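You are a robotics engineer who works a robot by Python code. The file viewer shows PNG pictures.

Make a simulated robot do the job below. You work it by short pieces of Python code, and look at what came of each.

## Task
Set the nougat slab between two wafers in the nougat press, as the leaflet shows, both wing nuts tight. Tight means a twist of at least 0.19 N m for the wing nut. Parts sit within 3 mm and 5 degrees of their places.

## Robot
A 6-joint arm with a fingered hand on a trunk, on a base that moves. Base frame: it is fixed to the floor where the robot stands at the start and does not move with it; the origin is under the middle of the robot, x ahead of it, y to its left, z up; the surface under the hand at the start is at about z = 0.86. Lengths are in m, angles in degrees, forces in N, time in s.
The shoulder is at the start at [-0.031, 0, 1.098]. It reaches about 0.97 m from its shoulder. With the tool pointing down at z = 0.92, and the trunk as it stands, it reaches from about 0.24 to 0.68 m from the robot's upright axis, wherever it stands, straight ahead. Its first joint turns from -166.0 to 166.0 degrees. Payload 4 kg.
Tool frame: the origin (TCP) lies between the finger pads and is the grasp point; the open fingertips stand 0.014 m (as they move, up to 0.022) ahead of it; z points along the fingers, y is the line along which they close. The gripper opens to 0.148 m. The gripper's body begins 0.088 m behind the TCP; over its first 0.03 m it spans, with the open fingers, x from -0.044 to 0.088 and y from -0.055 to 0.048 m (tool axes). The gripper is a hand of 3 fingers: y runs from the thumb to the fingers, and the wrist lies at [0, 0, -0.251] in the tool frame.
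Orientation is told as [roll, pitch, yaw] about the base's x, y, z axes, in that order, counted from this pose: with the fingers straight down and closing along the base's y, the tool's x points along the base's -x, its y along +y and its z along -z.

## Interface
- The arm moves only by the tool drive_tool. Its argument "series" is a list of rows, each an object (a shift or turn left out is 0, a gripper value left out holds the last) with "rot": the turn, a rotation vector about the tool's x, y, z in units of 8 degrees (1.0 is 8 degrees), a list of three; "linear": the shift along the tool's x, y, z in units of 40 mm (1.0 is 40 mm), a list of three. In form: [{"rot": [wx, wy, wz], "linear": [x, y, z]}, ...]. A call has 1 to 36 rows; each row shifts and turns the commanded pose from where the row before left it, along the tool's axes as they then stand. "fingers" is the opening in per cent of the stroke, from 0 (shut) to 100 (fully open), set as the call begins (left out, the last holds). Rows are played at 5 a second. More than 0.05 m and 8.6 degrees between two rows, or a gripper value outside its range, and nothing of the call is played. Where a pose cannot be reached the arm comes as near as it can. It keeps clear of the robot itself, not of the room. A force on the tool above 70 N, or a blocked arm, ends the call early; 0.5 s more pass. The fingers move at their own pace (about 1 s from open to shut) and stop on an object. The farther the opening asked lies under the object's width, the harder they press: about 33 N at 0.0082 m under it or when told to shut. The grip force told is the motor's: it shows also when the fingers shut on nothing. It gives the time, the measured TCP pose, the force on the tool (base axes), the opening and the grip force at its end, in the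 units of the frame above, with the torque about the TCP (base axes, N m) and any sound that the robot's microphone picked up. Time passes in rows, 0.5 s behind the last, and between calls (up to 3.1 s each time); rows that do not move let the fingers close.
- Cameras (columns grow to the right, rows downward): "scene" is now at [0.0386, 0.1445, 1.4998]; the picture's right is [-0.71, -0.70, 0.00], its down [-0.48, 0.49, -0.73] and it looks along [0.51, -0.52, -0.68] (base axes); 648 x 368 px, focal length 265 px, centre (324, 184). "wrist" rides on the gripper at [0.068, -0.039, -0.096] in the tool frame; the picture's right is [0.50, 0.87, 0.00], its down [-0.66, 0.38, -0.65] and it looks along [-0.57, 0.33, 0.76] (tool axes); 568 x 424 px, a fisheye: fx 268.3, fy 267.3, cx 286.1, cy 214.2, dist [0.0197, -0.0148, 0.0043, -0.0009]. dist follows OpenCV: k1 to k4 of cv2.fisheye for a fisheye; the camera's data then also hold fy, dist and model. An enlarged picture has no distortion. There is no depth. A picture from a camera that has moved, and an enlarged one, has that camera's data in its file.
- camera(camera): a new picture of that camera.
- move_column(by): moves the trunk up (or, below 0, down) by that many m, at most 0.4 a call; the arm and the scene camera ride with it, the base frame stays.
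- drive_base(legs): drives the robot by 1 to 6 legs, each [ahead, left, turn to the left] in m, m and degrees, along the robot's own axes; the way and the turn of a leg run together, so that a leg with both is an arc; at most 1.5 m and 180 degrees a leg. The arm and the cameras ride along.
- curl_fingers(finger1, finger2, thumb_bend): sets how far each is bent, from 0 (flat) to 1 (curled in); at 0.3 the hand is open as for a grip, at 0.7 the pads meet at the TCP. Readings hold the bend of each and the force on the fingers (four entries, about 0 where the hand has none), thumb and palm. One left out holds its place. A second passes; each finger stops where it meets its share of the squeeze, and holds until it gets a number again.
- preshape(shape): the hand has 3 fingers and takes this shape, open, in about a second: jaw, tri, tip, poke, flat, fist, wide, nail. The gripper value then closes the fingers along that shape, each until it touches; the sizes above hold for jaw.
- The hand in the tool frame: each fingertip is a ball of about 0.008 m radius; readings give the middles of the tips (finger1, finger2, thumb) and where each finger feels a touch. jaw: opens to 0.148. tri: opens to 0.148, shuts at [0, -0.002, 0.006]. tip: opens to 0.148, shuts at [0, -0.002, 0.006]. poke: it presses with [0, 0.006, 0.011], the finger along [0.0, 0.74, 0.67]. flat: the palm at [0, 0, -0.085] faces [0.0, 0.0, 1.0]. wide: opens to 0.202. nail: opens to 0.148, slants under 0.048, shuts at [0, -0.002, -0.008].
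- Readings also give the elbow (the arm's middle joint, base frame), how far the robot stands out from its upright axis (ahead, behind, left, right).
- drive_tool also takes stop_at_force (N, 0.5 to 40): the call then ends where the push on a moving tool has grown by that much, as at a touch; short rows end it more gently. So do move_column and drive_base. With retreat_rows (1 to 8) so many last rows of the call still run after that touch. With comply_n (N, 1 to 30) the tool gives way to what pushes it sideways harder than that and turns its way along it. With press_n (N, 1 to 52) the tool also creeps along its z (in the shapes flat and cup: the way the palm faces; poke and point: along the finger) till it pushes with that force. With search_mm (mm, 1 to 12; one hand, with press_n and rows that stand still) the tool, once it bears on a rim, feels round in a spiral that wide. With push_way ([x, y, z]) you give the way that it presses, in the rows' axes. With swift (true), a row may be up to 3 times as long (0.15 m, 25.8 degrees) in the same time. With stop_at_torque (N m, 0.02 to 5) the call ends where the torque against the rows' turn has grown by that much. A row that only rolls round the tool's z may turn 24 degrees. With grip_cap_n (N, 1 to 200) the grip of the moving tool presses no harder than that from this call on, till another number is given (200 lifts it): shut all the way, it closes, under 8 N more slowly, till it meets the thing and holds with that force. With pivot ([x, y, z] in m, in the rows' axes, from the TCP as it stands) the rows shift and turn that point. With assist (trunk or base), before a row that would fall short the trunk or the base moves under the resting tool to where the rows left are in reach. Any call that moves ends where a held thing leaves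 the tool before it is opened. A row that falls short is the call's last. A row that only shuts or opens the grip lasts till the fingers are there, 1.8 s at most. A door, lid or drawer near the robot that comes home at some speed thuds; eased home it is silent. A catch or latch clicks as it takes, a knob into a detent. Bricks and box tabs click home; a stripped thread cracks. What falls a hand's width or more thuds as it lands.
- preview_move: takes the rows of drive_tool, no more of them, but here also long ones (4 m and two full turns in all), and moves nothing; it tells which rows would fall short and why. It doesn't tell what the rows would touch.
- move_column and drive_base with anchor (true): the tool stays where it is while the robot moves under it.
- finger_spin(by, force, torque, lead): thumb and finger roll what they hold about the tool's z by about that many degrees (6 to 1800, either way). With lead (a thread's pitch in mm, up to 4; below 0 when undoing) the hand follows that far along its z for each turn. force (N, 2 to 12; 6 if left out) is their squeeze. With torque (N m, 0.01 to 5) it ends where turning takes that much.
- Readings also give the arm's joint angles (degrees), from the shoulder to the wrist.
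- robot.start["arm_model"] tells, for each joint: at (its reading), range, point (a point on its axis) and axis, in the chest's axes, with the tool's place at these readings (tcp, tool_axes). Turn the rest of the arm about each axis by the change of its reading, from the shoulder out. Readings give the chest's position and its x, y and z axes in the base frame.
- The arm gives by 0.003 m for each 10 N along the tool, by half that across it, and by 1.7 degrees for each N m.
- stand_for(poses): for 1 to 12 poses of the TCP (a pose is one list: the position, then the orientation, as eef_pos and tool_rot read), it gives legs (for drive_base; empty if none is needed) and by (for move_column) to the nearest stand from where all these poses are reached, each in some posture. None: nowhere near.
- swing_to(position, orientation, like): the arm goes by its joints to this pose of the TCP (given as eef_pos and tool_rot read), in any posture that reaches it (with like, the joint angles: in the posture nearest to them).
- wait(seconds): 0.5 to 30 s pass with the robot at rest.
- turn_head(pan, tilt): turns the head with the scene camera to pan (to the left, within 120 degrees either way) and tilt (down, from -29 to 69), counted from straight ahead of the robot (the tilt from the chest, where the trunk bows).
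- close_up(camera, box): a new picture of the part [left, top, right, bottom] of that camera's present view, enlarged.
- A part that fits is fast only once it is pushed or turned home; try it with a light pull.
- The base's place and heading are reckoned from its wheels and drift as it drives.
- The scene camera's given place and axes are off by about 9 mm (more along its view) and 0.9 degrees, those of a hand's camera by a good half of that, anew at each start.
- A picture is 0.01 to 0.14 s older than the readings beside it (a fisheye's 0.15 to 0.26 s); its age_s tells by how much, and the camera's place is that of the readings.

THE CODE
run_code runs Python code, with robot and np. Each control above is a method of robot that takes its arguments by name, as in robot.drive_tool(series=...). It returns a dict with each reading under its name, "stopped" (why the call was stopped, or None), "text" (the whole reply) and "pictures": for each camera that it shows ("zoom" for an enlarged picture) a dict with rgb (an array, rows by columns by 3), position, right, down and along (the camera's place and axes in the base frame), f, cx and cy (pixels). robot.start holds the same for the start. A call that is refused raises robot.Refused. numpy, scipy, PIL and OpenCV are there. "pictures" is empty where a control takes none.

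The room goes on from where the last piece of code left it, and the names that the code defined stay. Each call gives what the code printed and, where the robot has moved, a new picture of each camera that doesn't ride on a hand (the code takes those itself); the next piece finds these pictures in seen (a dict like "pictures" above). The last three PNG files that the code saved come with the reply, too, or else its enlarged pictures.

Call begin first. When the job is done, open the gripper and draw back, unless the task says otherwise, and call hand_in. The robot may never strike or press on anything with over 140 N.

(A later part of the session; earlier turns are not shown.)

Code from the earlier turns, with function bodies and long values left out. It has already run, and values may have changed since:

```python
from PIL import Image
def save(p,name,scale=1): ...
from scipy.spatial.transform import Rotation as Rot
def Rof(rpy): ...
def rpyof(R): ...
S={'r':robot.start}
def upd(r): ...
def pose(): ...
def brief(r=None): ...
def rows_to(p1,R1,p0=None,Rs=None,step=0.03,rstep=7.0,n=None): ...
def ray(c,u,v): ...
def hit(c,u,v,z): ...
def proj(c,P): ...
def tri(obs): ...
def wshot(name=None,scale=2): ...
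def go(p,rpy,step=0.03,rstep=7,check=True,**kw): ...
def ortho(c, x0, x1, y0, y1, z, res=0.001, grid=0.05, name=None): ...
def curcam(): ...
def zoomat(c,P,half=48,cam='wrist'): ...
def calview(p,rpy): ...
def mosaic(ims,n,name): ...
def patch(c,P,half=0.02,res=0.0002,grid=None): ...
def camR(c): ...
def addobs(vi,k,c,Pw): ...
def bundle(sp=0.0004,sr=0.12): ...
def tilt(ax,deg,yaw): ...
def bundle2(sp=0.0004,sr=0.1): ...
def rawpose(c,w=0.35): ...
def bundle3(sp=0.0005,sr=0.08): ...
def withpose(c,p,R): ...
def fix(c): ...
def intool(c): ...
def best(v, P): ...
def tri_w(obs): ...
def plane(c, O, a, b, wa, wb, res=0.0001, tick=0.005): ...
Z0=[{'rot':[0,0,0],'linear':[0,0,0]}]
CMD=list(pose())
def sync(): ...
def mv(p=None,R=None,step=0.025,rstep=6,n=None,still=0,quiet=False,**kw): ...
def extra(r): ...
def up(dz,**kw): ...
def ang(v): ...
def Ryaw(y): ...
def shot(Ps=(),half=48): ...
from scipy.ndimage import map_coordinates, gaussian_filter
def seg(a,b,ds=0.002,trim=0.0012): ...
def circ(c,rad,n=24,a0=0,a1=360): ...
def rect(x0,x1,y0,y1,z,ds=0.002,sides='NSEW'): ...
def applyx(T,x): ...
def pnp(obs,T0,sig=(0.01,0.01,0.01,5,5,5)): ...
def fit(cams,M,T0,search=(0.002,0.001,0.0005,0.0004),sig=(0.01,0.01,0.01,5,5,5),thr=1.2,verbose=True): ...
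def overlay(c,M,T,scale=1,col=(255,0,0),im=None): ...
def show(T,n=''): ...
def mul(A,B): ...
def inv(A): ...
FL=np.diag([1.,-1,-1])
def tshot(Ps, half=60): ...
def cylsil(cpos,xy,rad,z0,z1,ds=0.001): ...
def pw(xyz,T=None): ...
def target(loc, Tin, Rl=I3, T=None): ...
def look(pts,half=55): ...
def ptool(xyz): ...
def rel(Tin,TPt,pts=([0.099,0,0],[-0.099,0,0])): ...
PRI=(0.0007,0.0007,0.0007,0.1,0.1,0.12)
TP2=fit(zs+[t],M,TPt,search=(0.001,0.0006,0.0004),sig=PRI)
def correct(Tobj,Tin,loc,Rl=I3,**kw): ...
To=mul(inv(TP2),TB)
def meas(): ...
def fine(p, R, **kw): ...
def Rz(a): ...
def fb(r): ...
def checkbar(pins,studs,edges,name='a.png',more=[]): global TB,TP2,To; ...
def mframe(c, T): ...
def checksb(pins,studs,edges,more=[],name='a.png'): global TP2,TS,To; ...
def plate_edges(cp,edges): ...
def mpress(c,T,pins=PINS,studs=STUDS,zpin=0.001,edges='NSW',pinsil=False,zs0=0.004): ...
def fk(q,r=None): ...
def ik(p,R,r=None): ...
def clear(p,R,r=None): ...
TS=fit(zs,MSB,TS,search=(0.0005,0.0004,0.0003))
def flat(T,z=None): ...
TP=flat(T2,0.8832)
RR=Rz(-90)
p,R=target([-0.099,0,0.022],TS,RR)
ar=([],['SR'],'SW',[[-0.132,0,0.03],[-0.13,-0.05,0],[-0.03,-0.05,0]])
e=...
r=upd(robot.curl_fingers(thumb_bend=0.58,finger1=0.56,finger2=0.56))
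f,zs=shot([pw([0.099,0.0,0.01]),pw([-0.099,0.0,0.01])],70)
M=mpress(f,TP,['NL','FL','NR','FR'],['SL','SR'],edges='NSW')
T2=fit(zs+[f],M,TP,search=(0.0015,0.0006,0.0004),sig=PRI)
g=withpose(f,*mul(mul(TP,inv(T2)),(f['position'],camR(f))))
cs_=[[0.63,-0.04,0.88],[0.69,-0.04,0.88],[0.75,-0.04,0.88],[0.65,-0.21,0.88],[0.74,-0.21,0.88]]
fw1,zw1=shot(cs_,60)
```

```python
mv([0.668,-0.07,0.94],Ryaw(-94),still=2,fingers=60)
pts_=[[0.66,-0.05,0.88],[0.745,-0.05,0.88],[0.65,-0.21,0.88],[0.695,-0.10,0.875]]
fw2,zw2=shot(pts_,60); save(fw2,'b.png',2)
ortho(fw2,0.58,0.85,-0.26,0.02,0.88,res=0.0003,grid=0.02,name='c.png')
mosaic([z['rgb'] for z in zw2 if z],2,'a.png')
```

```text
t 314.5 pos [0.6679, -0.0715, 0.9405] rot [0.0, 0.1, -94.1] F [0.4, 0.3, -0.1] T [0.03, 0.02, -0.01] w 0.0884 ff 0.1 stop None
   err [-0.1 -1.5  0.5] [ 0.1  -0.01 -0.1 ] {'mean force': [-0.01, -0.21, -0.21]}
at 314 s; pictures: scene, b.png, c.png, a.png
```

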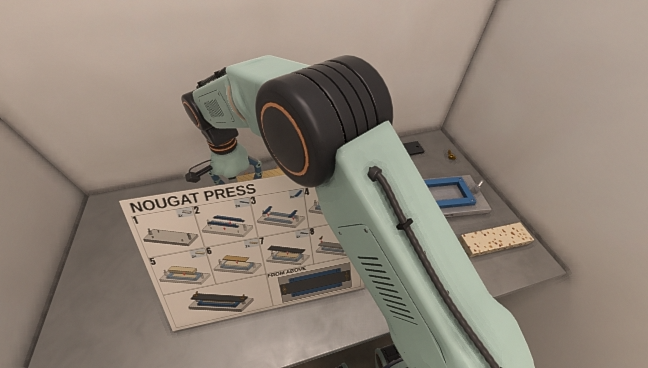

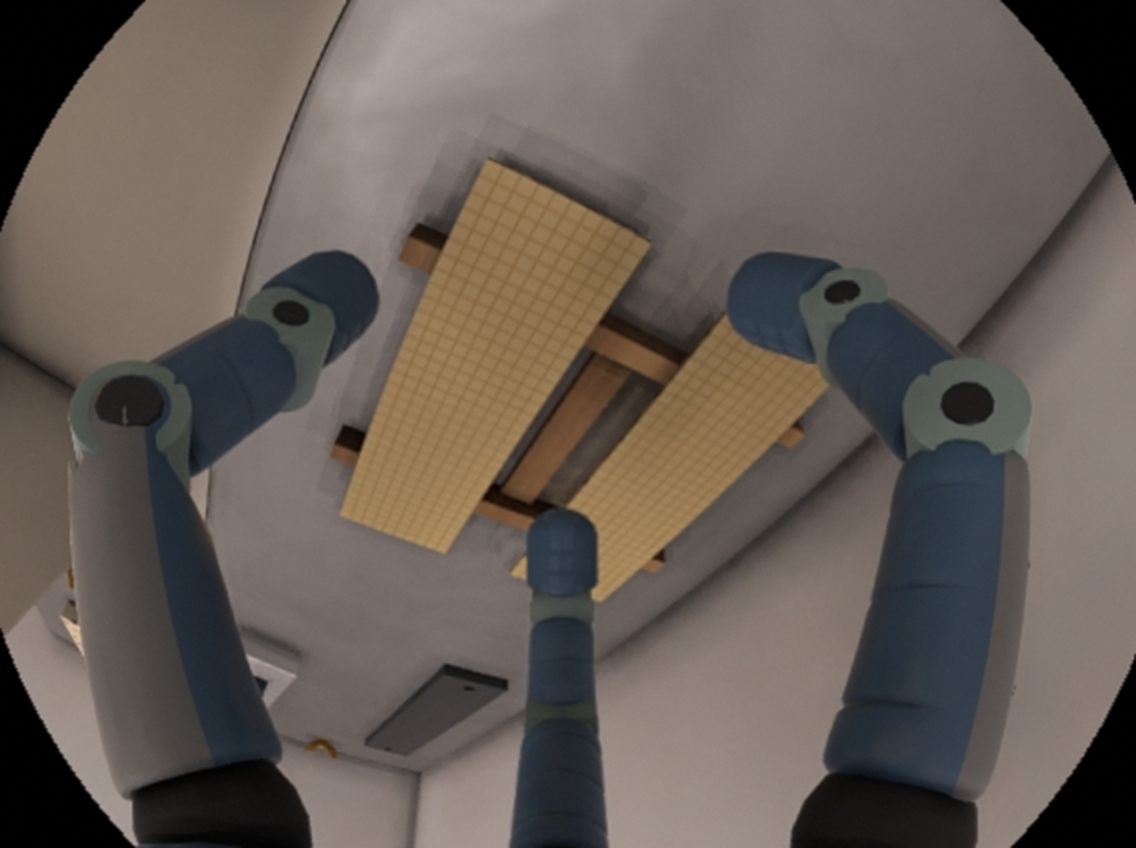

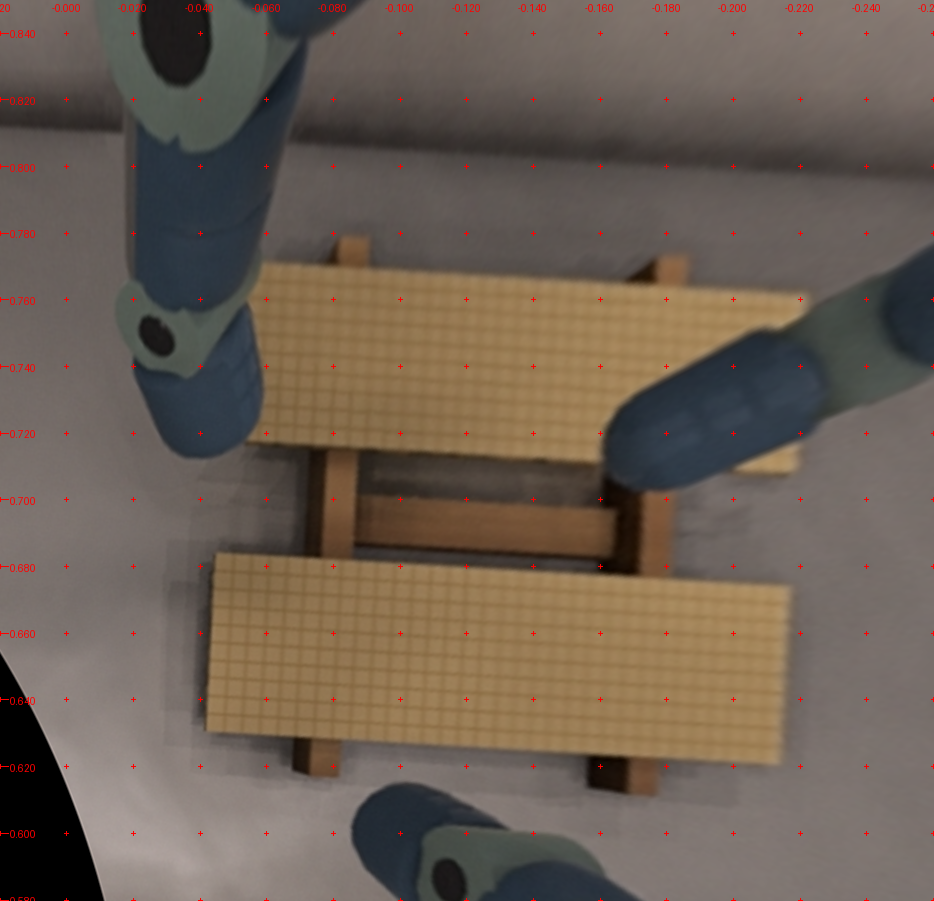

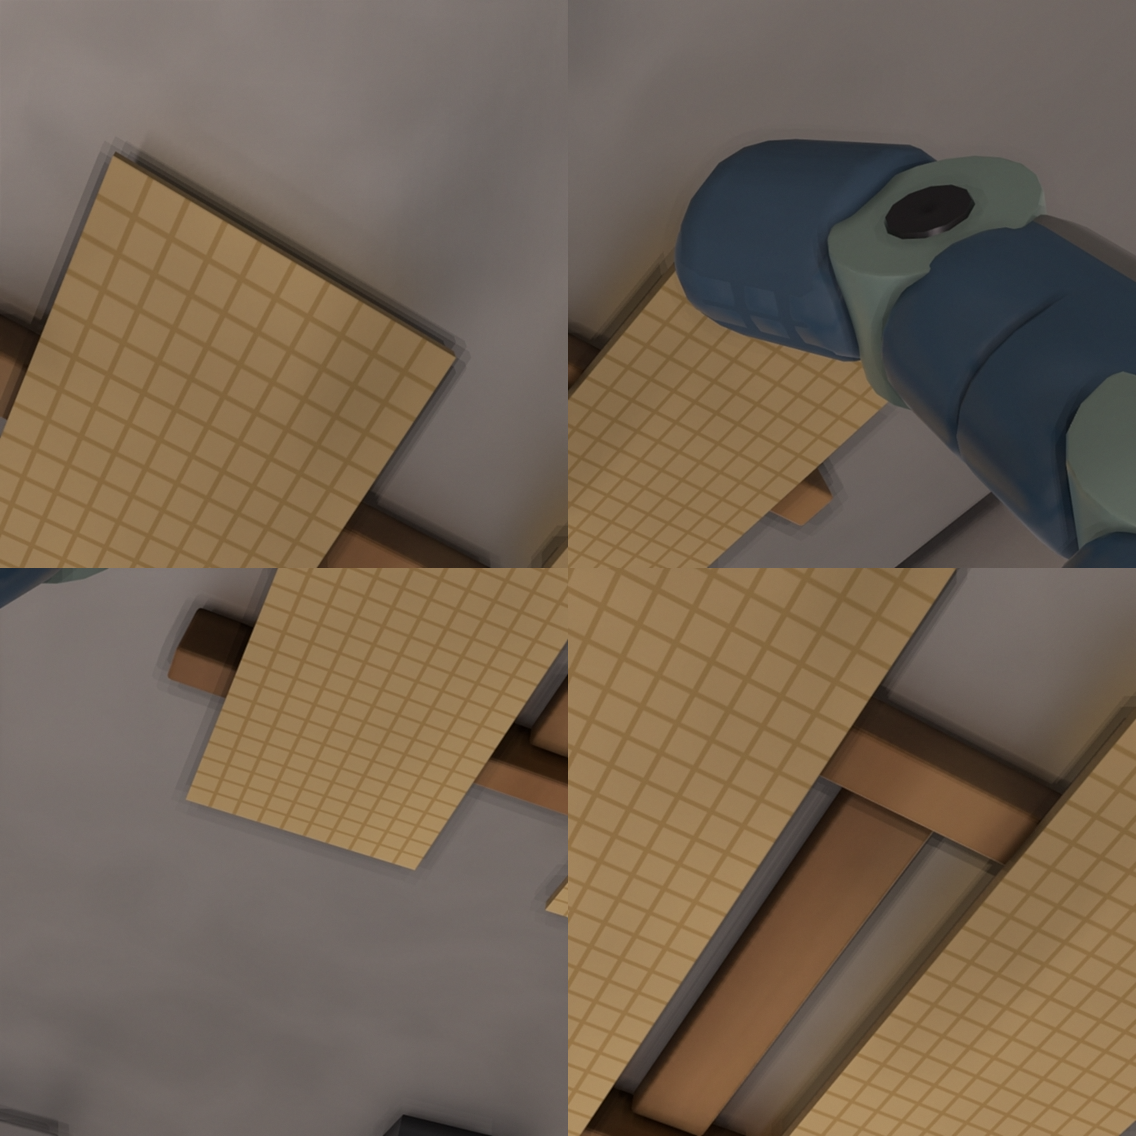

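```python
def mwaf(L=0.174,Wd=0.054,h=0.003): return rect(-L/2,L/2,-Wd/2,Wd/2,h,0.002)
Tw1=(np.array([0.6525,-0.1297,0.877]),Rz(86.6))
for L,Wd in [(0.174,0.054),(0.173,0.0535),(0.175,0.055)]:
    T=fit(zw1+zw2[:1]+zw2[2:]+[fw1,fw2],mwaf(L,Wd),Tw1,search=(0.001,0.0006,0.0004),sig=(0.003,0.003,0.003,0.3,0.3,1)); show(T)
MW=mwaf()
Tw1=flat(fit(zw1+zw2[:1]+zw2[2:]+[fw1,fw2],MW,Tw1,search=(0.001,0.0006,0.0004),sig=(0.003,0.003,0.003,0.3,0.3,1)))
Rg=Ryaw(ang(Tw1[1][:,0])-180); pg=Tw1[0]+0.020*Rg[:,1]-0.001*Rg[:,0]; pg[2]=Tw1[0][2]+0.0015+0.0015+0.006; print(pg, clear(pg,Rg))
mv(grip_cap_n=4,quiet=True)
r=upd(robot.curl_fingers(finger1=0.56,finger2=0.56,thumb_bend=0.43)); fb(r)
fine(pg+[0,0,0.018],Rg,step=0.01,stop_at_force=3)
t,zs,Tw=look([[0.075,-0.005,0.022],[0.03,-0.045,0.022],[-0.075,-0.02,0.022]],70)
TW=mul(inv(Tw),Tw1); TW=fit(zs+[t],MW,TW,search=(0.0015,0.0006,0.0004),sig=(0.002,0.002,0.001,0.2,0.2,1)); show((TW[0],TW[1]@FL))
Image.fromarray(overlay(t,MW,TW,2)).save('a.png')
```

```text
fit n 1085 of 280 median res 0.3 inl 1.0 dx mm [ 0.73 -0.52 -0.64] deg [0.12 0.07 0.17]
 [ 653.23 -130.22  876.36] [ 7.000e-02 -1.100e-01  8.677e+01]
fit n 1020 of 278 median res 0.52 inl 0.95 dx mm [0.66 0.11 0.25] deg [ 0.06 -0.16  0.18]
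 [ 653.16 -129.59  877.25] [-1.500e-01 -7.000e-02  8.678e+01]
fit n 1042 of 284 median res 0.72 inl 0.83 dx mm [ 0.36 -1.02 -1.22] deg [0.31 0.17 0.18]
 [ 652.86 -130.72  875.78] [ 0.18 -0.3  86.78]
fit n 1085 of 280 median res 0.3 inl 1.0 dx mm [ 0.73 -0.52 -0.64] deg [0.12 0.07 0.17]
[ 0.67314058 -0.13234497  0.88535616] {'q': array([-17.,  40.,   0.,  80.,  -3.,  52.,  22.]), 'cost': np.float64(0.0), 'fore': np.float64(0.103), 'upper': np.float64(0.214), 'hand': np.float64(0.155), 'elbow': array([ 0.394, -0.227,  1.32 ])}
[0.51, 0.51, 0.44] [[0.0369, 0.0222, 0.0057], [-0.037, 0.0218, 0.0061], [-0.0007, -0.0581, 0.0059]] [0.1, 0.0, 0.0, 0.0, 0.0, 0.1] None
t 319.4 pos [0.6716, -0.1311, 0.903] rot [0.0, 0.1, -93.2] F [0.2, 0.2, -0.2] T [0.0, -0.01, 0.04] w 0.066 ff 0.1 stop None
   err [-1.6  0.2  0.5] [ 0.19 -0.03 -0.09] {'mean force': [0.02, -0.57, -0.06]}
fit n 460 of 280 median res 0.2 inl 1.0 dx mm [-1.06  0.48 -0.18] deg [-0.01 -0.03  0.02]
 [ -1.25 -18.3   27.  ] [-0.05 -0.11  0.09]
at 319 s; pictures: scene, a.png
```

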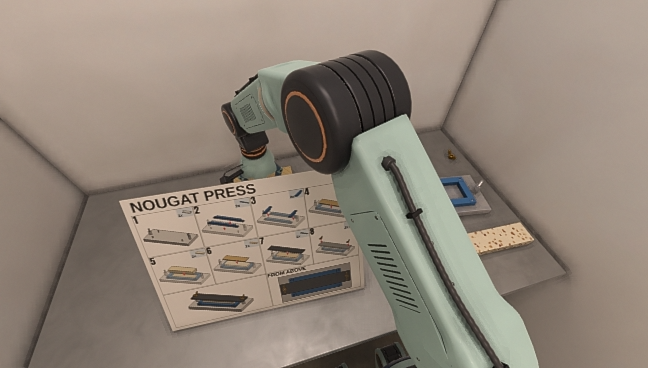

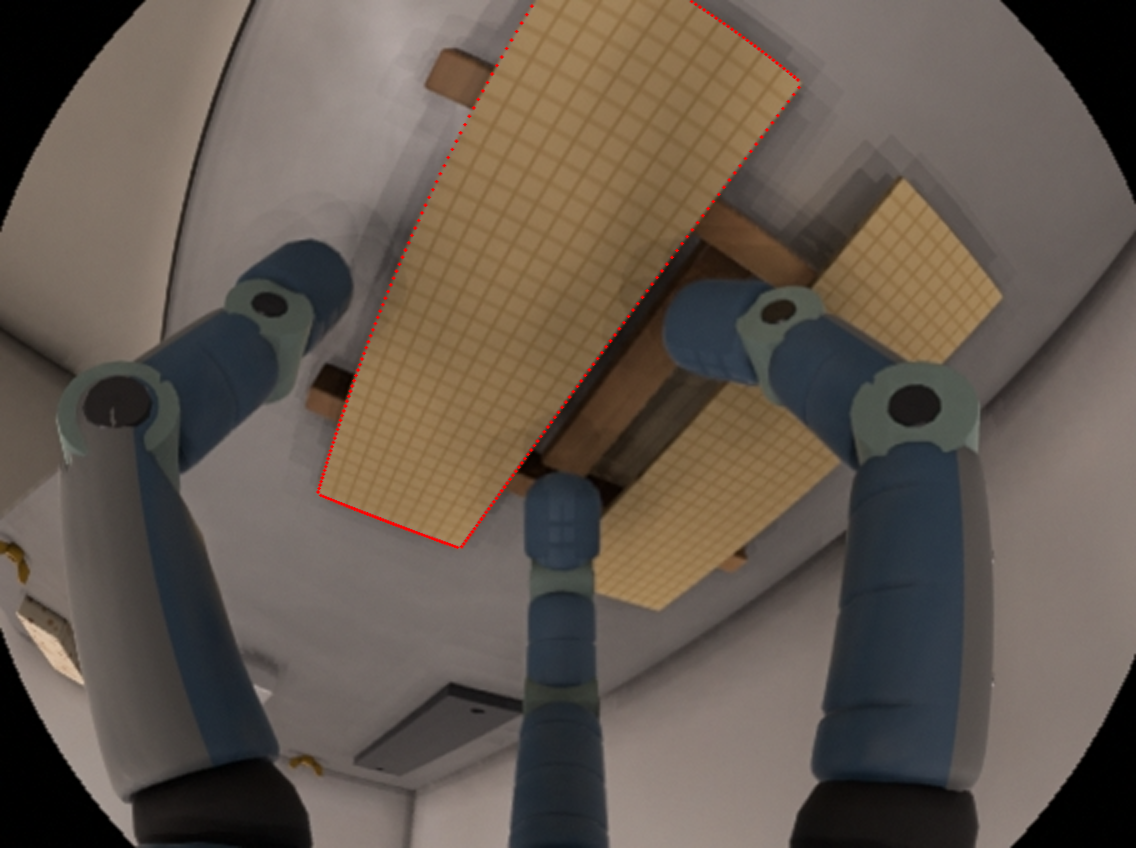

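```python
fb(S['r'])
r=upd(robot.curl_fingers(finger1=0.565,finger2=0.565)); fb(r)
Twf=mul(Tw,TW)
pg=Twf[0]+0.0205*Rg[:,1]-0.0005*Rg[:,0]; pg[2]=Twf[0][2]+0.009
r=fine(pg+[0,0,0.012],Rg,step=0.004,stop_at_force=2); fb(r)
r=fine(pg,Rg,step=0.002,stop_at_force=2); fb(r)
def wlook(name='a.png',dz=0):
    global TW,Tw
    y=TW[0][1];z=TW[0][2]-0.003
    t,zs,Tw=look([[0.075,y+0.015,z],[0.035,y-0.025,z],[-0.075,y,z]],70)
    TW=fit(zs+[t],MW,TW,search=(0.0025,0.0012,0.0006,0.0004),sig=(0.004,0.004,0.004,2,2,2)); show((TW[0],TW[1]@FL))
    Image.fromarray(overlay(t,MW,TW,2)).save(name); return t,zs
TW=mul(inv(meas()),Twf); t,zs=wlook()
```

```text
[0.56, 0.56, 0.44] [[0.0294, 0.0174, 0.0063], [-0.0296, 0.0177, 0.0065], [-0.0007, -0.0581, 0.0059]] [0.0, 0.0, 0.0, 0.0, 0.1, 0.0] None
[0.56, 0.56, 0.44] [[0.0294, 0.0174, 0.0063], [-0.0296, 0.0177, 0.0065], [-0.0007, -0.0581, 0.0059]] [0.1, 0.1, 0.0, 0.0, 0.0, 0.0] None
t 321.3 pos [0.6748, -0.1335, 0.8969] rot [0.0, 0.1, -93.2] F [0.2, -0.7, 0.3] T [-0.01, 0.02, 0.02] w 0.066 ff 0.0 stop None
   err [-0.4 -0.3  0.5] [ 0.27 -0.01 -0.02] {'mean force': [0.27, 0.01, 0.21]}
[0.56, 0.56, 0.44] [[0.0294, 0.0174, 0.0063], [-0.0296, 0.0177, 0.0065], [-0.0007, -0.0581, 0.0059]] [0.0, 0.1, 0.0, 0.0, 0.0, 0.0] None
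t 323.1 pos [0.6743, -0.1337, 0.8848] rot [-0.1, -0.4, -93.1] F [0.5, -0.1, -0.4] T [0.02, 0.02, -0.01] w 0.066 ff 0.0 stop None
   err [ 0.4 -1.2 -0.1] [-0.11  0.1   0.15] {'mean force': [0.27, -0.14, 0.2]}
[0.56, 0.56, 0.44] [[0.0294, 0.0174, 0.0063], [-0.0296, 0.0177, 0.0065], [-0.0007, -0.0581, 0.0059]] [0.0, 0.0, 0.0, 0.0, 0.1, 0.0] None
fit n 429 of 280 median res 0.14 inl 1.0 dx mm [-0.24  0.11  1.78] deg [0.02 0.08 0.02]
 [  1.18 -20.67  10.62] [-0.12  0.41  0.14]
at 323 s; pictures: scene, a.png
```

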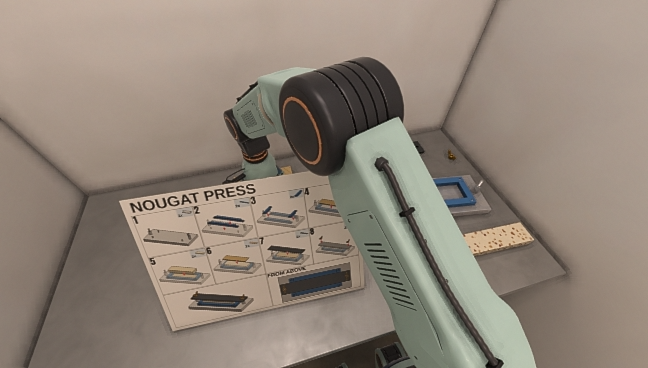

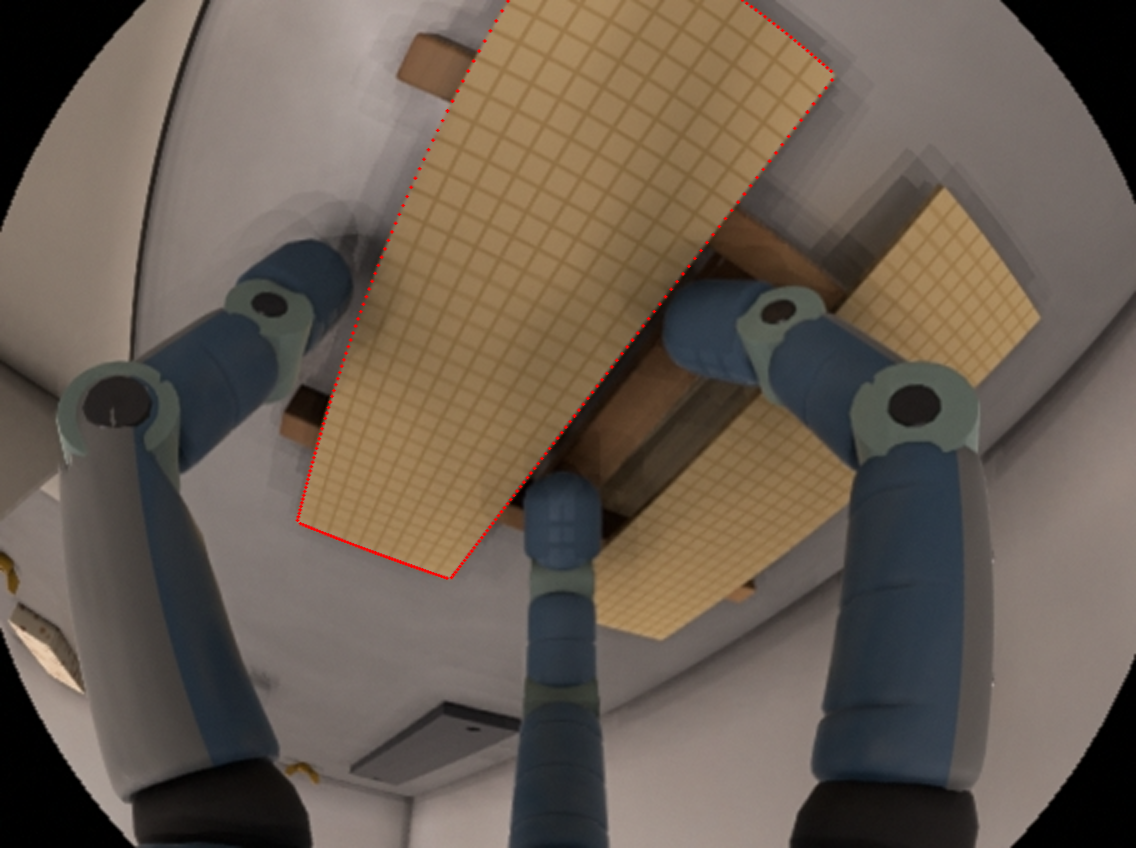

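```python
r=mv(CMD[0]+CMD[1]@[0,-0.0032,0.0023],step=0.001,stop_at_force=2,still=2); fb(r)
t,zs=wlook()
for b in [0.46,0.475,0.485,0.495,0.505]:
    r=upd(robot.curl_fingers(thumb_bend=b)); fb(r)
    if r['finger forces'][4]>2: break
brief(r)
t,zs=wlook()
```

```text
t 324.5 pos [0.6705, -0.1333, 0.8833] rot [-0.1, -0.4, -93.1] F [0.1, -0.7, 0.0] T [0.0, -0.02, -0.01] w 0.066 ff 0.0 stop None
   err [-0.2 -1.   0.7] [-0.11  0.1   0.15] {'mean force': [0.13, 0.03, -0.07]}
[0.56, 0.56, 0.44] [[0.0294, 0.0174, 0.0063], [-0.0296, 0.0177, 0.0065], [-0.0007, -0.0581, 0.0059]] [0.0, 0.0, 0.0, 0.0, 0.0, 0.0] None
fit n 328 of 280 median res 0.35 inl 0.91 dx mm [1.35 1.33 2.76] deg [10.06 -0.06 -0.58]
 [  2.53 -19.34  13.39] [ 9.94  0.37 -0.37]
[0.56, 0.56, 0.46] [[0.0294, 0.0174, 0.0063], [-0.0296, 0.0177, 0.0065], [-0.0002, -0.0538, 0.0063]] [0.1, 0.0, 0.1, 0.0, 0.2, 0.0] None
[0.56, 0.56, 0.47] [[0.0291, 0.017, 0.006], [-0.0292, 0.017, 0.0056], [-0.0005, -0.0509, 0.0062]] [1.5, 1.2, 0.1, 0.0, 2.5, 0.0] [[0.0294, 0.01, 0.0074], [-0.031, 0.0103, 0.0058], [0.0002, -0.0457, 0.0063]]
t 326.7 pos [0.6707, -0.1333, 0.8835] rot [-0.1, -0.4, -93.1] F [0.6, -0.1, 0.2] T [0.03, 0.0, 0.03] w 0.059 ff 3.2 stop None
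fit n 343 of 280 median res 0.65 inl 0.8 dx mm [-0.71  1.67 -0.9 ] deg [2.93 1.18 0.42]
 [  1.82 -17.67  12.48] [12.87  1.55  0.1 ]
at 327 s; pictures: scene, a.png
```

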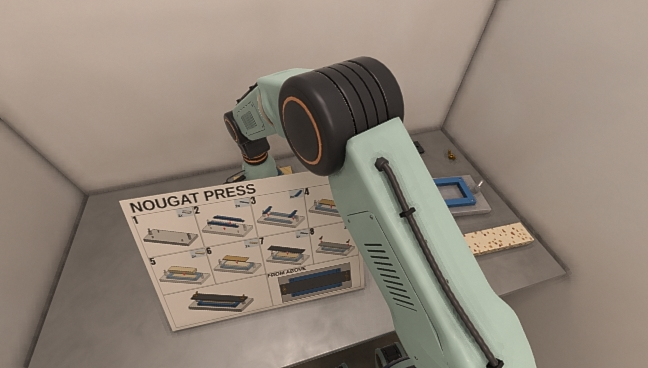

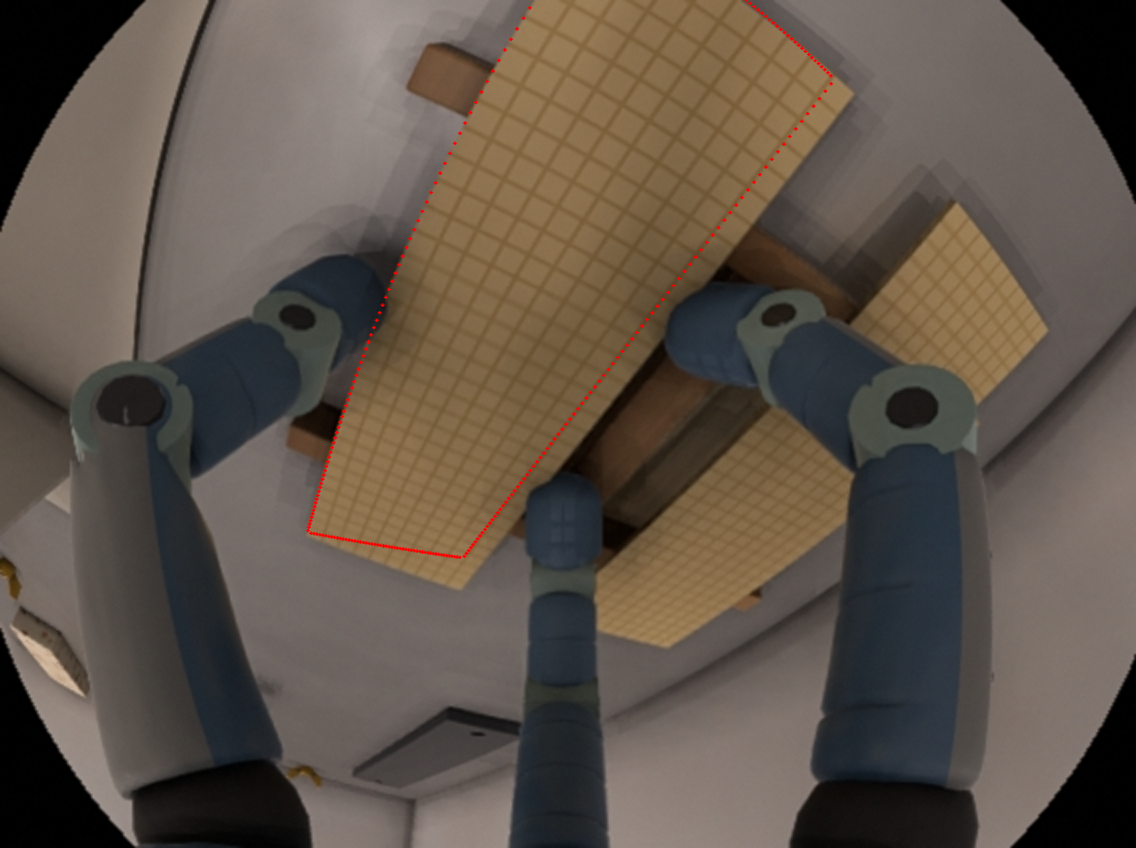

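```python
def yel(c):
    a=gaussian_filter(np.asarray(c['rgb']).astype('float32'),(0.6,0.6,0)); s=a.sum(2)+10
    y=np.clip((a[...,1]-a[...,2])/s,0.0,0.11)*np.clip(a[...,1]/90,0,1)
    d=dict(c); d['rgb']=np.repeat((y*1500)[...,None],3,2); return d
def wlook(name='a.png',more=[],half=70):
    global TW,Tw
    y=TW[0][1];z=TW[0][2]-0.003
    t,zs,Tw=look([[0.075,y+0.015,z],[0.035,y-0.025,z],[-0.075,y,z]]+more,half)
    TW=fit([yel(c) for c in zs[:3]+[t]],MW,TW,search=(0.003,0.0015,0.0008),sig=(0.004,0.004,0.004,2,2,2),thr=6,verbose=False)
    TW=fit(zs[:3],MW,TW,search=(0.0006,0.0004),sig=(0.004,0.004,0.004,2,2,2)); show((TW[0],TW[1]@FL))
    Image.fromarray(overlay(t,MW,TW,2)).save(name); return t,zs
TW=(np.array([0.001,-0.017,0.0085]),FL); t,zs=wlook()
r=up(0.006,step=0.002,still=2); fb(r); t,zs=wlook()
r=up(0.02,step=0.005,still=3); fb(r); t,zs=wlook()
```

```text
fit n 200 of 280 median res 0.05 inl 1.0 dx mm [-0.02  0.05  0.16] deg [ 0.18 -0.09 -0.01]
 [  0.33 -16.43   7.93] [ 0.2   0.39 -0.03]
t 328.0 pos [0.6695, -0.1332, 0.8889] rot [0.0, -0.3, -93.1] F [1.1, -0.9, 0.1] T [-0.02, -0.02, 0.01] w 0.0589 ff 1.8 stop None
   err [-1.2 -0.9  0.3] [-0.02 -0.    0.15] {'mean force': [-0.13, 0.04, -0.23], 'touch': [[0.0289, 0.0102, 0.0066], [-0.0299, 0.0101, 0.0081], [-0.0006, -0.0459, 0.0091]]}
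[0.57, 0.56, 0.48] [[0.0295, 0.0158, 0.0062], [-0.03, 0.0164, 0.0064], [-0.0001, -0.0513, 0.0068]] [1.3, 1.0, 0.0, 0.0, 2.1, 0.1] [[0.0289, 0.0102, 0.0066], [-0.0299, 0.0101, 0.0081], [-0.0006, -0.0459, 0.0091]]
fit n 201 of 280 median res 0.06 inl 1.0 dx mm [-0.02  0.04  0.17] deg [ 0.17 -0.09 -0.02]
 [  0.11 -17.7    8.82] [-1.68  1.05 -0.01]
t 329.7 pos [0.6691, -0.1321, 0.9094] rot [0.0, -0.3, -93.1] F [-0.5, -0.2, -0.1] T [0.01, -0.03, -0.01] w 0.0589 ff 2.3 stop None
   err [-1.6  0.2  0.8] [-0.02 -0.    0.15] {'mean force': [-0.01, 0.38, -0.17], 'touch': [[0.0295, 0.0098, 0.0057], [-0.0298, 0.0103, 0.0088], [0.0003, -0.0451, 0.0096]]}
[0.57, 0.56, 0.48] [[0.0295, 0.0158, 0.0062], [-0.03, 0.0164, 0.0064], [-0.0001, -0.0513, 0.0068]] [1.3, 1.0, 0.0, 0.1, 2.0, 0.1] [[0.0295, 0.0098, 0.0057], [-0.0298, 0.0103, 0.0088], [0.0003, -0.0451, 0.0096]]
fit n 201 of 280 median res 0.09 inl 1.0 dx mm [0.02 0.02 0.15] deg [ 0.12 -0.11 -0.02]
 [  0.12 -17.7    8.85] [-1.72  1.04 -0.03]
at 330 s; pictures: scene, a.png
```

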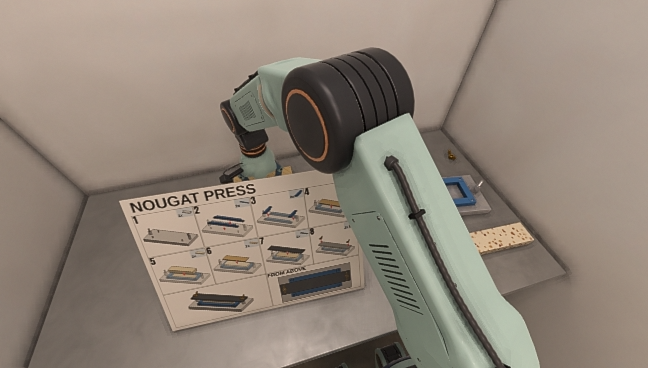

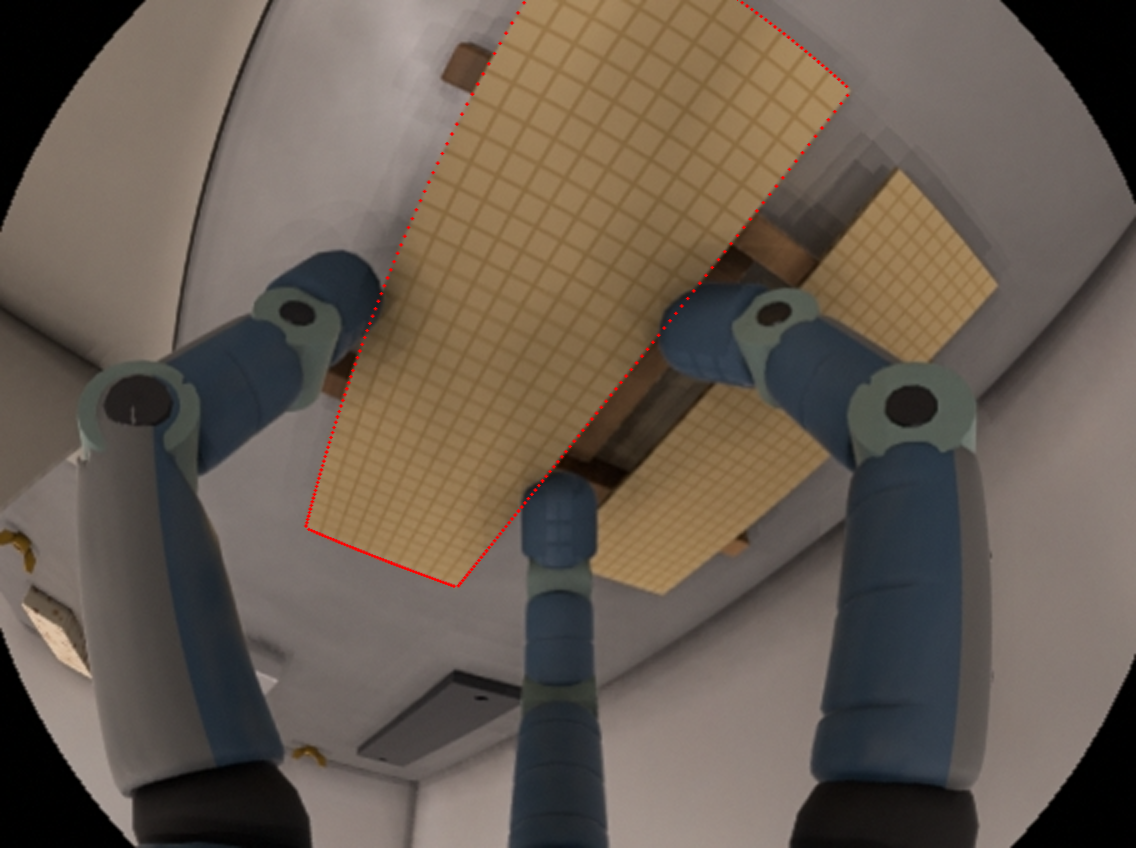

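```python
def smooth(p,R=None,vmax=0.012,**kw):
    # eased straight move
    p=np.array(p,float); R=CMD[1] if R is None else R
    L=np.linalg.norm(p-CMD[0]); rv=Rot.from_matrix(CMD[1].T@R).as_rotvec()
    n=int(min(34,max(4,np.ceil(1.57*L/vmax),np.ceil(1.57*np.degrees(np.linalg.norm(rv))/5))))
    s=np.diff((1-np.cos(np.linspace(0,np.pi,n+1)))/2); rows=[];Rc=CMD[1]
    for d in s:
        rows.append({'rot':(np.degrees(rv*d)/8).tolist(),'linear':(Rc.T@((p-CMD[0])*d)/0.04).tolist()}); Rc=Rc@Rot.from_rotvec(rv*d).as_matrix()
    r=upd(robot.drive_tool(series=rows+Z0*2,**kw)); brief(r)
    if r['stopped'] or np.linalg.norm(pose()[0]-p)>0.006: sync(); print('RESYNC')
    else: CMD[:]=[p,R]
    return r
def mfr(c,T,studs=['SR'],pins=['NL','FL','NR','FR'],edges='NSW',zs0=0.018):
    return np.vstack([rect(-0.1078,0.1078,-0.0468,0.0468,0.0157,0.002),mpress(c,T,pins,studs,edges=edges,zs0=zs0)])
def wcheck(name='b.png'):
    global TP2,To
    t,zs=wlook(more=[ptool([-0.125,0,0.03]),ptool([0.09,-0.04,0.016]),ptool([0.0,0.05,0.016])])
    TPt=mul(inv(Tw),TP); M=mfr(t,TPt)
    TP2=fit(zs+[t],M,TPt,search=(0.0015,0.0008,0.0005),sig=PRI)
    To=rel(TW,TP2,([0.087,0.027,0],[0.087,-0.027,0],[-0.087,0.027,0],[-0.087,-0.027,0]))
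    mosaic([overlay(z,M,TP2,col=(0,255,0),im=overlay(z,MW,TW)) for z in zs],3,name)
    Image.fromarray(overlay(t,M,TP2,2,col=(0,255,0),im=overlay(t,MW,TW,2))).save('a.png')
    return t,zs
r=smooth([0.675,-0.135,0.985])
if not r['stopped']: r=smooth([0.66,-0.46,0.985],vmax=0.016)
p,R=target([0,0,0.09],TW)
if not r['stopped']: r=smooth(p,R)
fb(r)
p,R=target([0,0,0.034],TW); pm,Rm=meas()
if not r['stopped']: r=smooth(CMD[0]+p-pm,R@Rm.T@CMD[1],vmax=0.008)
t,zs=wcheck()
```

```text
t 332.4 pos [0.673, -0.1352, 0.9854] rot [-0.1, -0.3, -93.1] F [0.4, 0.5, 0.3] T [0.02, 0.0, -0.03] w 0.0587 ff 2.6 stop None
t 339.3 pos [0.6598, -0.4607, 0.9852] rot [-0.2, -0.4, -93.3] F [0.8, -0.5, 0.6] T [0.06, 0.03, -0.01] w 0.0586 ff 2.3 stop None
t 344.6 pos [0.534, -0.5867, 0.9809] rot [-1.6, -1.1, -102.5] F [0.1, 0.0, 0.2] T [0.01, 0.02, 0.02] w 0.0585 ff 1.4 stop None
[0.57, 0.56, 0.48] [[0.0295, 0.0158, 0.0062], [-0.03, 0.0164, 0.0064], [-0.0001, -0.0513, 0.0068]] [1.0, 0.8, 0.0, 0.0, 1.7, 0.0] [[0.0287, 0.0091, 0.0073], [-0.0305, 0.0103, 0.008], [-0.0006, -0.0449, 0.0099]]
t 347.3 pos [0.5327, -0.5878, 0.925] rot [-1.6, -1.1, -102.5] F [-0.2, 0.0, -0.5] T [-0.02, 0.02, -0.01] w 0.0584 ff 2.5 stop None
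fit n 201 of 280 median res 0.05 inl 1.0 dx mm [ 0.03 -0.03 -0.15] deg [-0.05  0.12 -0.01]
 [  0.12 -17.76   9.36] [-2.83  1.28 -0.15]
fit n 1250 of 758 median res 1.08 inl 0.73 dx mm [-0.08  0.    0.77] deg [-0.17 -0.04 -0.35]
obj in press [-0.83 -0.07 34.16] [-1.07 -0.2  -0.29]
    [86.31 26.48 33.96]
    [ 86.03 -27.51  34.96]
    [-87.69  27.37  33.35]
    [-87.97 -26.61  34.36]
at 347 s; pictures: scene, b.png, a.png
```

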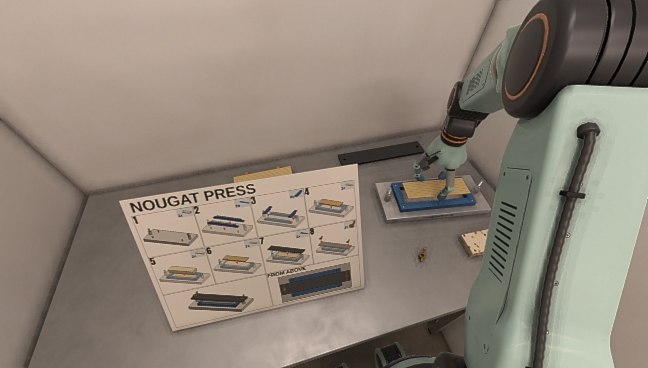

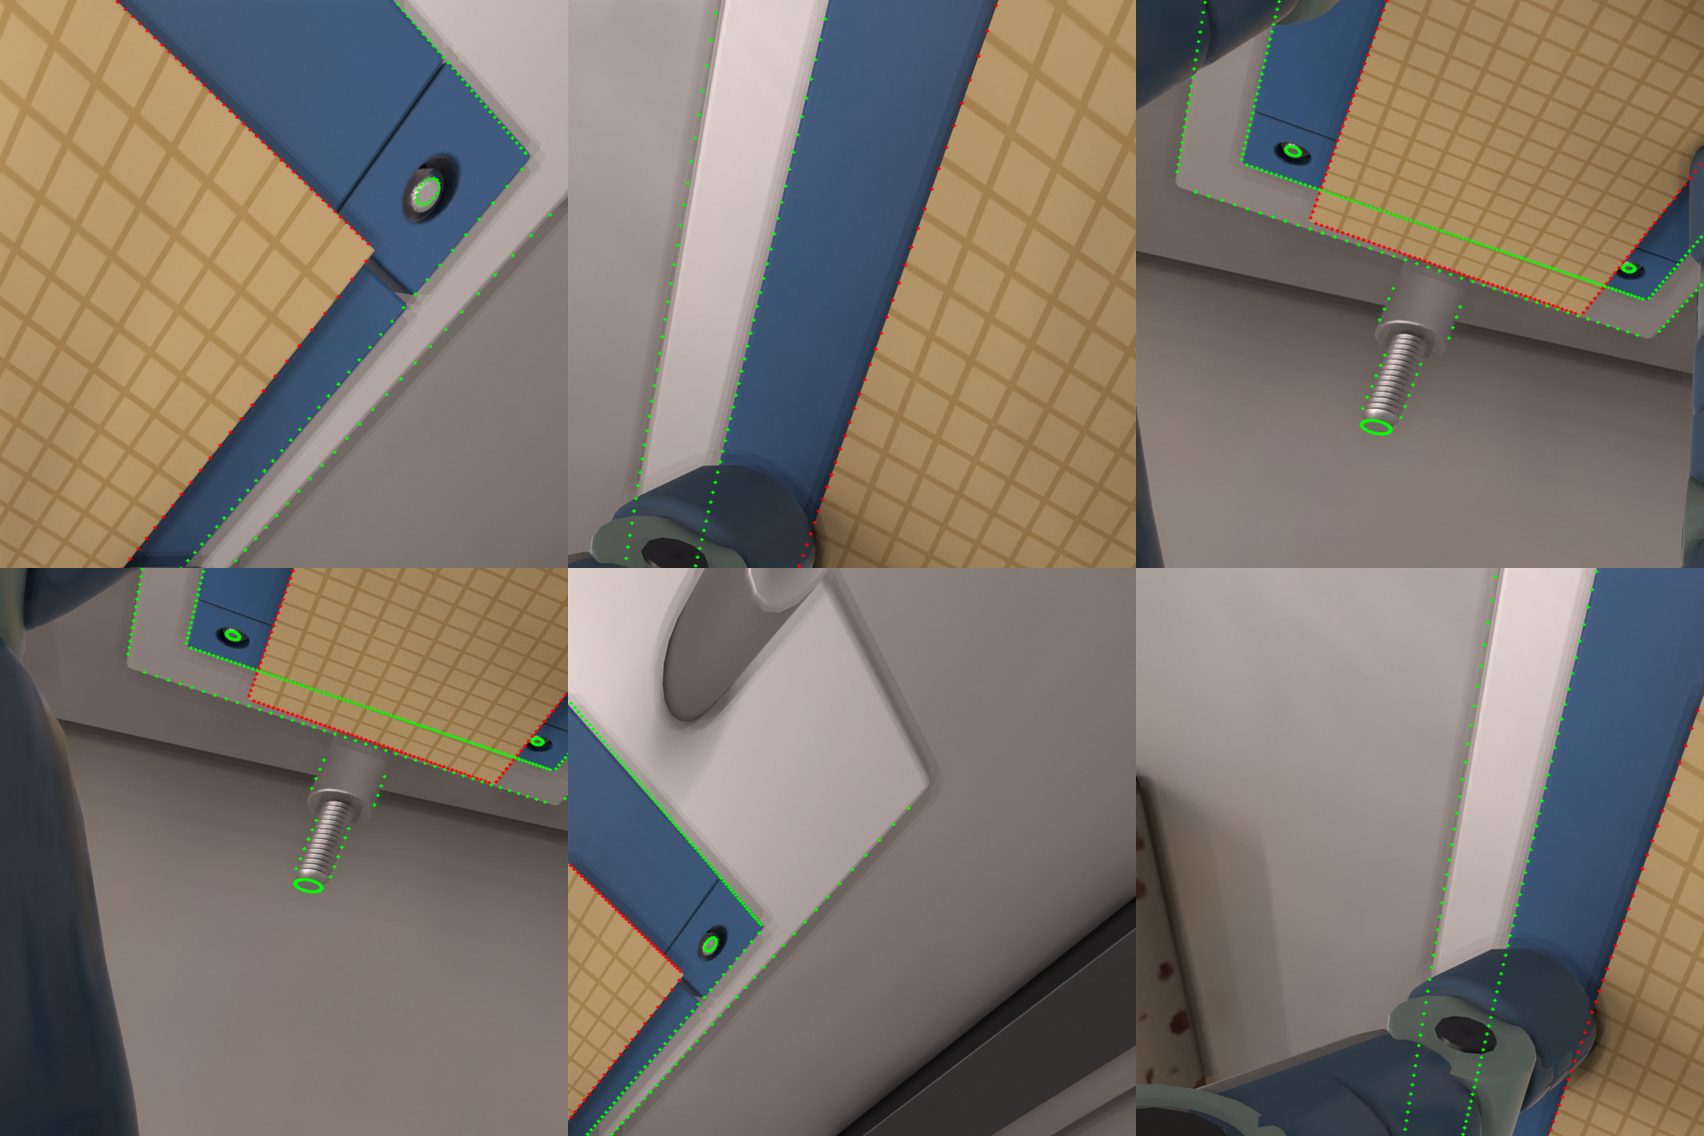

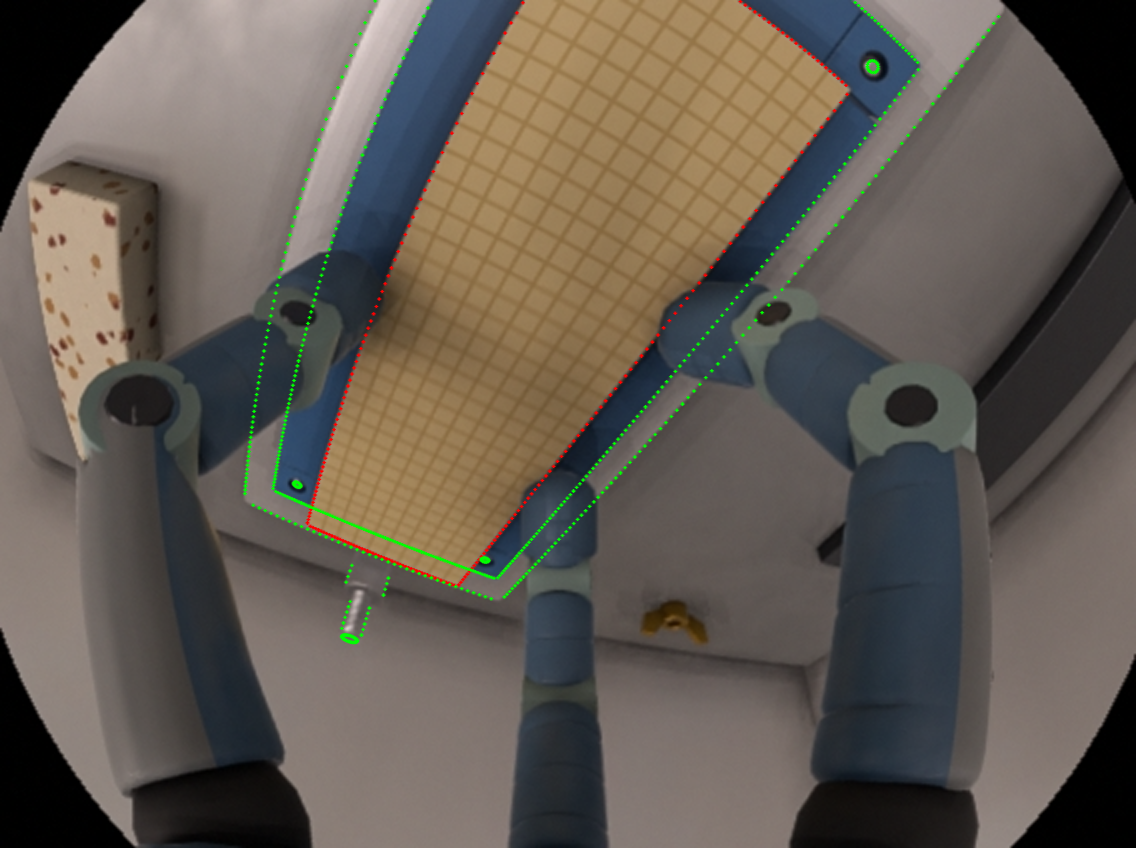

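```python
correct(To,TW,[0,-0.0002,0.0245],still=3,step=0.002,stop_at_force=2); fb(S['r'])
t,zs=wcheck()
```

```text
RESYNC
t 349.1 pos [0.5331, -0.5863, 0.9176] rot [-2.7, -1.0, -102.5] F [-0.2, 0.6, -0.1] T [-0.01, 0.03, 0.01] w 0.0579 ff 0.0 stop stopped in row 7: the held thing left the tool; the commanded pose is now the measured one
   err [-0.3 -0.   1.6] [ 0.14 -0.29 -0.35] {'stopped in row 7': 'the held thing left the tool; the commanded pose is now the measured one'}
[0.56, 0.56, 0.47] [[0.0296, 0.017, 0.0055], [-0.0302, 0.0173, 0.0054], [0.0001, -0.0505, 0.0056]] [0.0, 0.0, 0.0, 0.0, 0.0, 0.0] None
fit n 144 of 280 median res 0.14 inl 0.97 dx mm [ 0.16 -0.15  0.2 ] deg [0.2  0.19 0.02]
 [ -7.54 -16.88  -4.24] [-1.58 12.23  0.88]
fit n 1258 of 758 median res 0.74 inl 0.85 dx mm [-0.47 -0.2  -0.72] deg [-0.11 -0.04 -0.33]
obj in press [-6.61 -1.26 39.24] [  1.2  -11.23  -1.84]
    [79.44 22.98 56.74]
    [ 77.92 -30.99  55.64]
    [-91.14  28.47  22.85]
    [-92.66 -25.5   21.75]
at 349 s; pictures: scene, b.png, a.png
```

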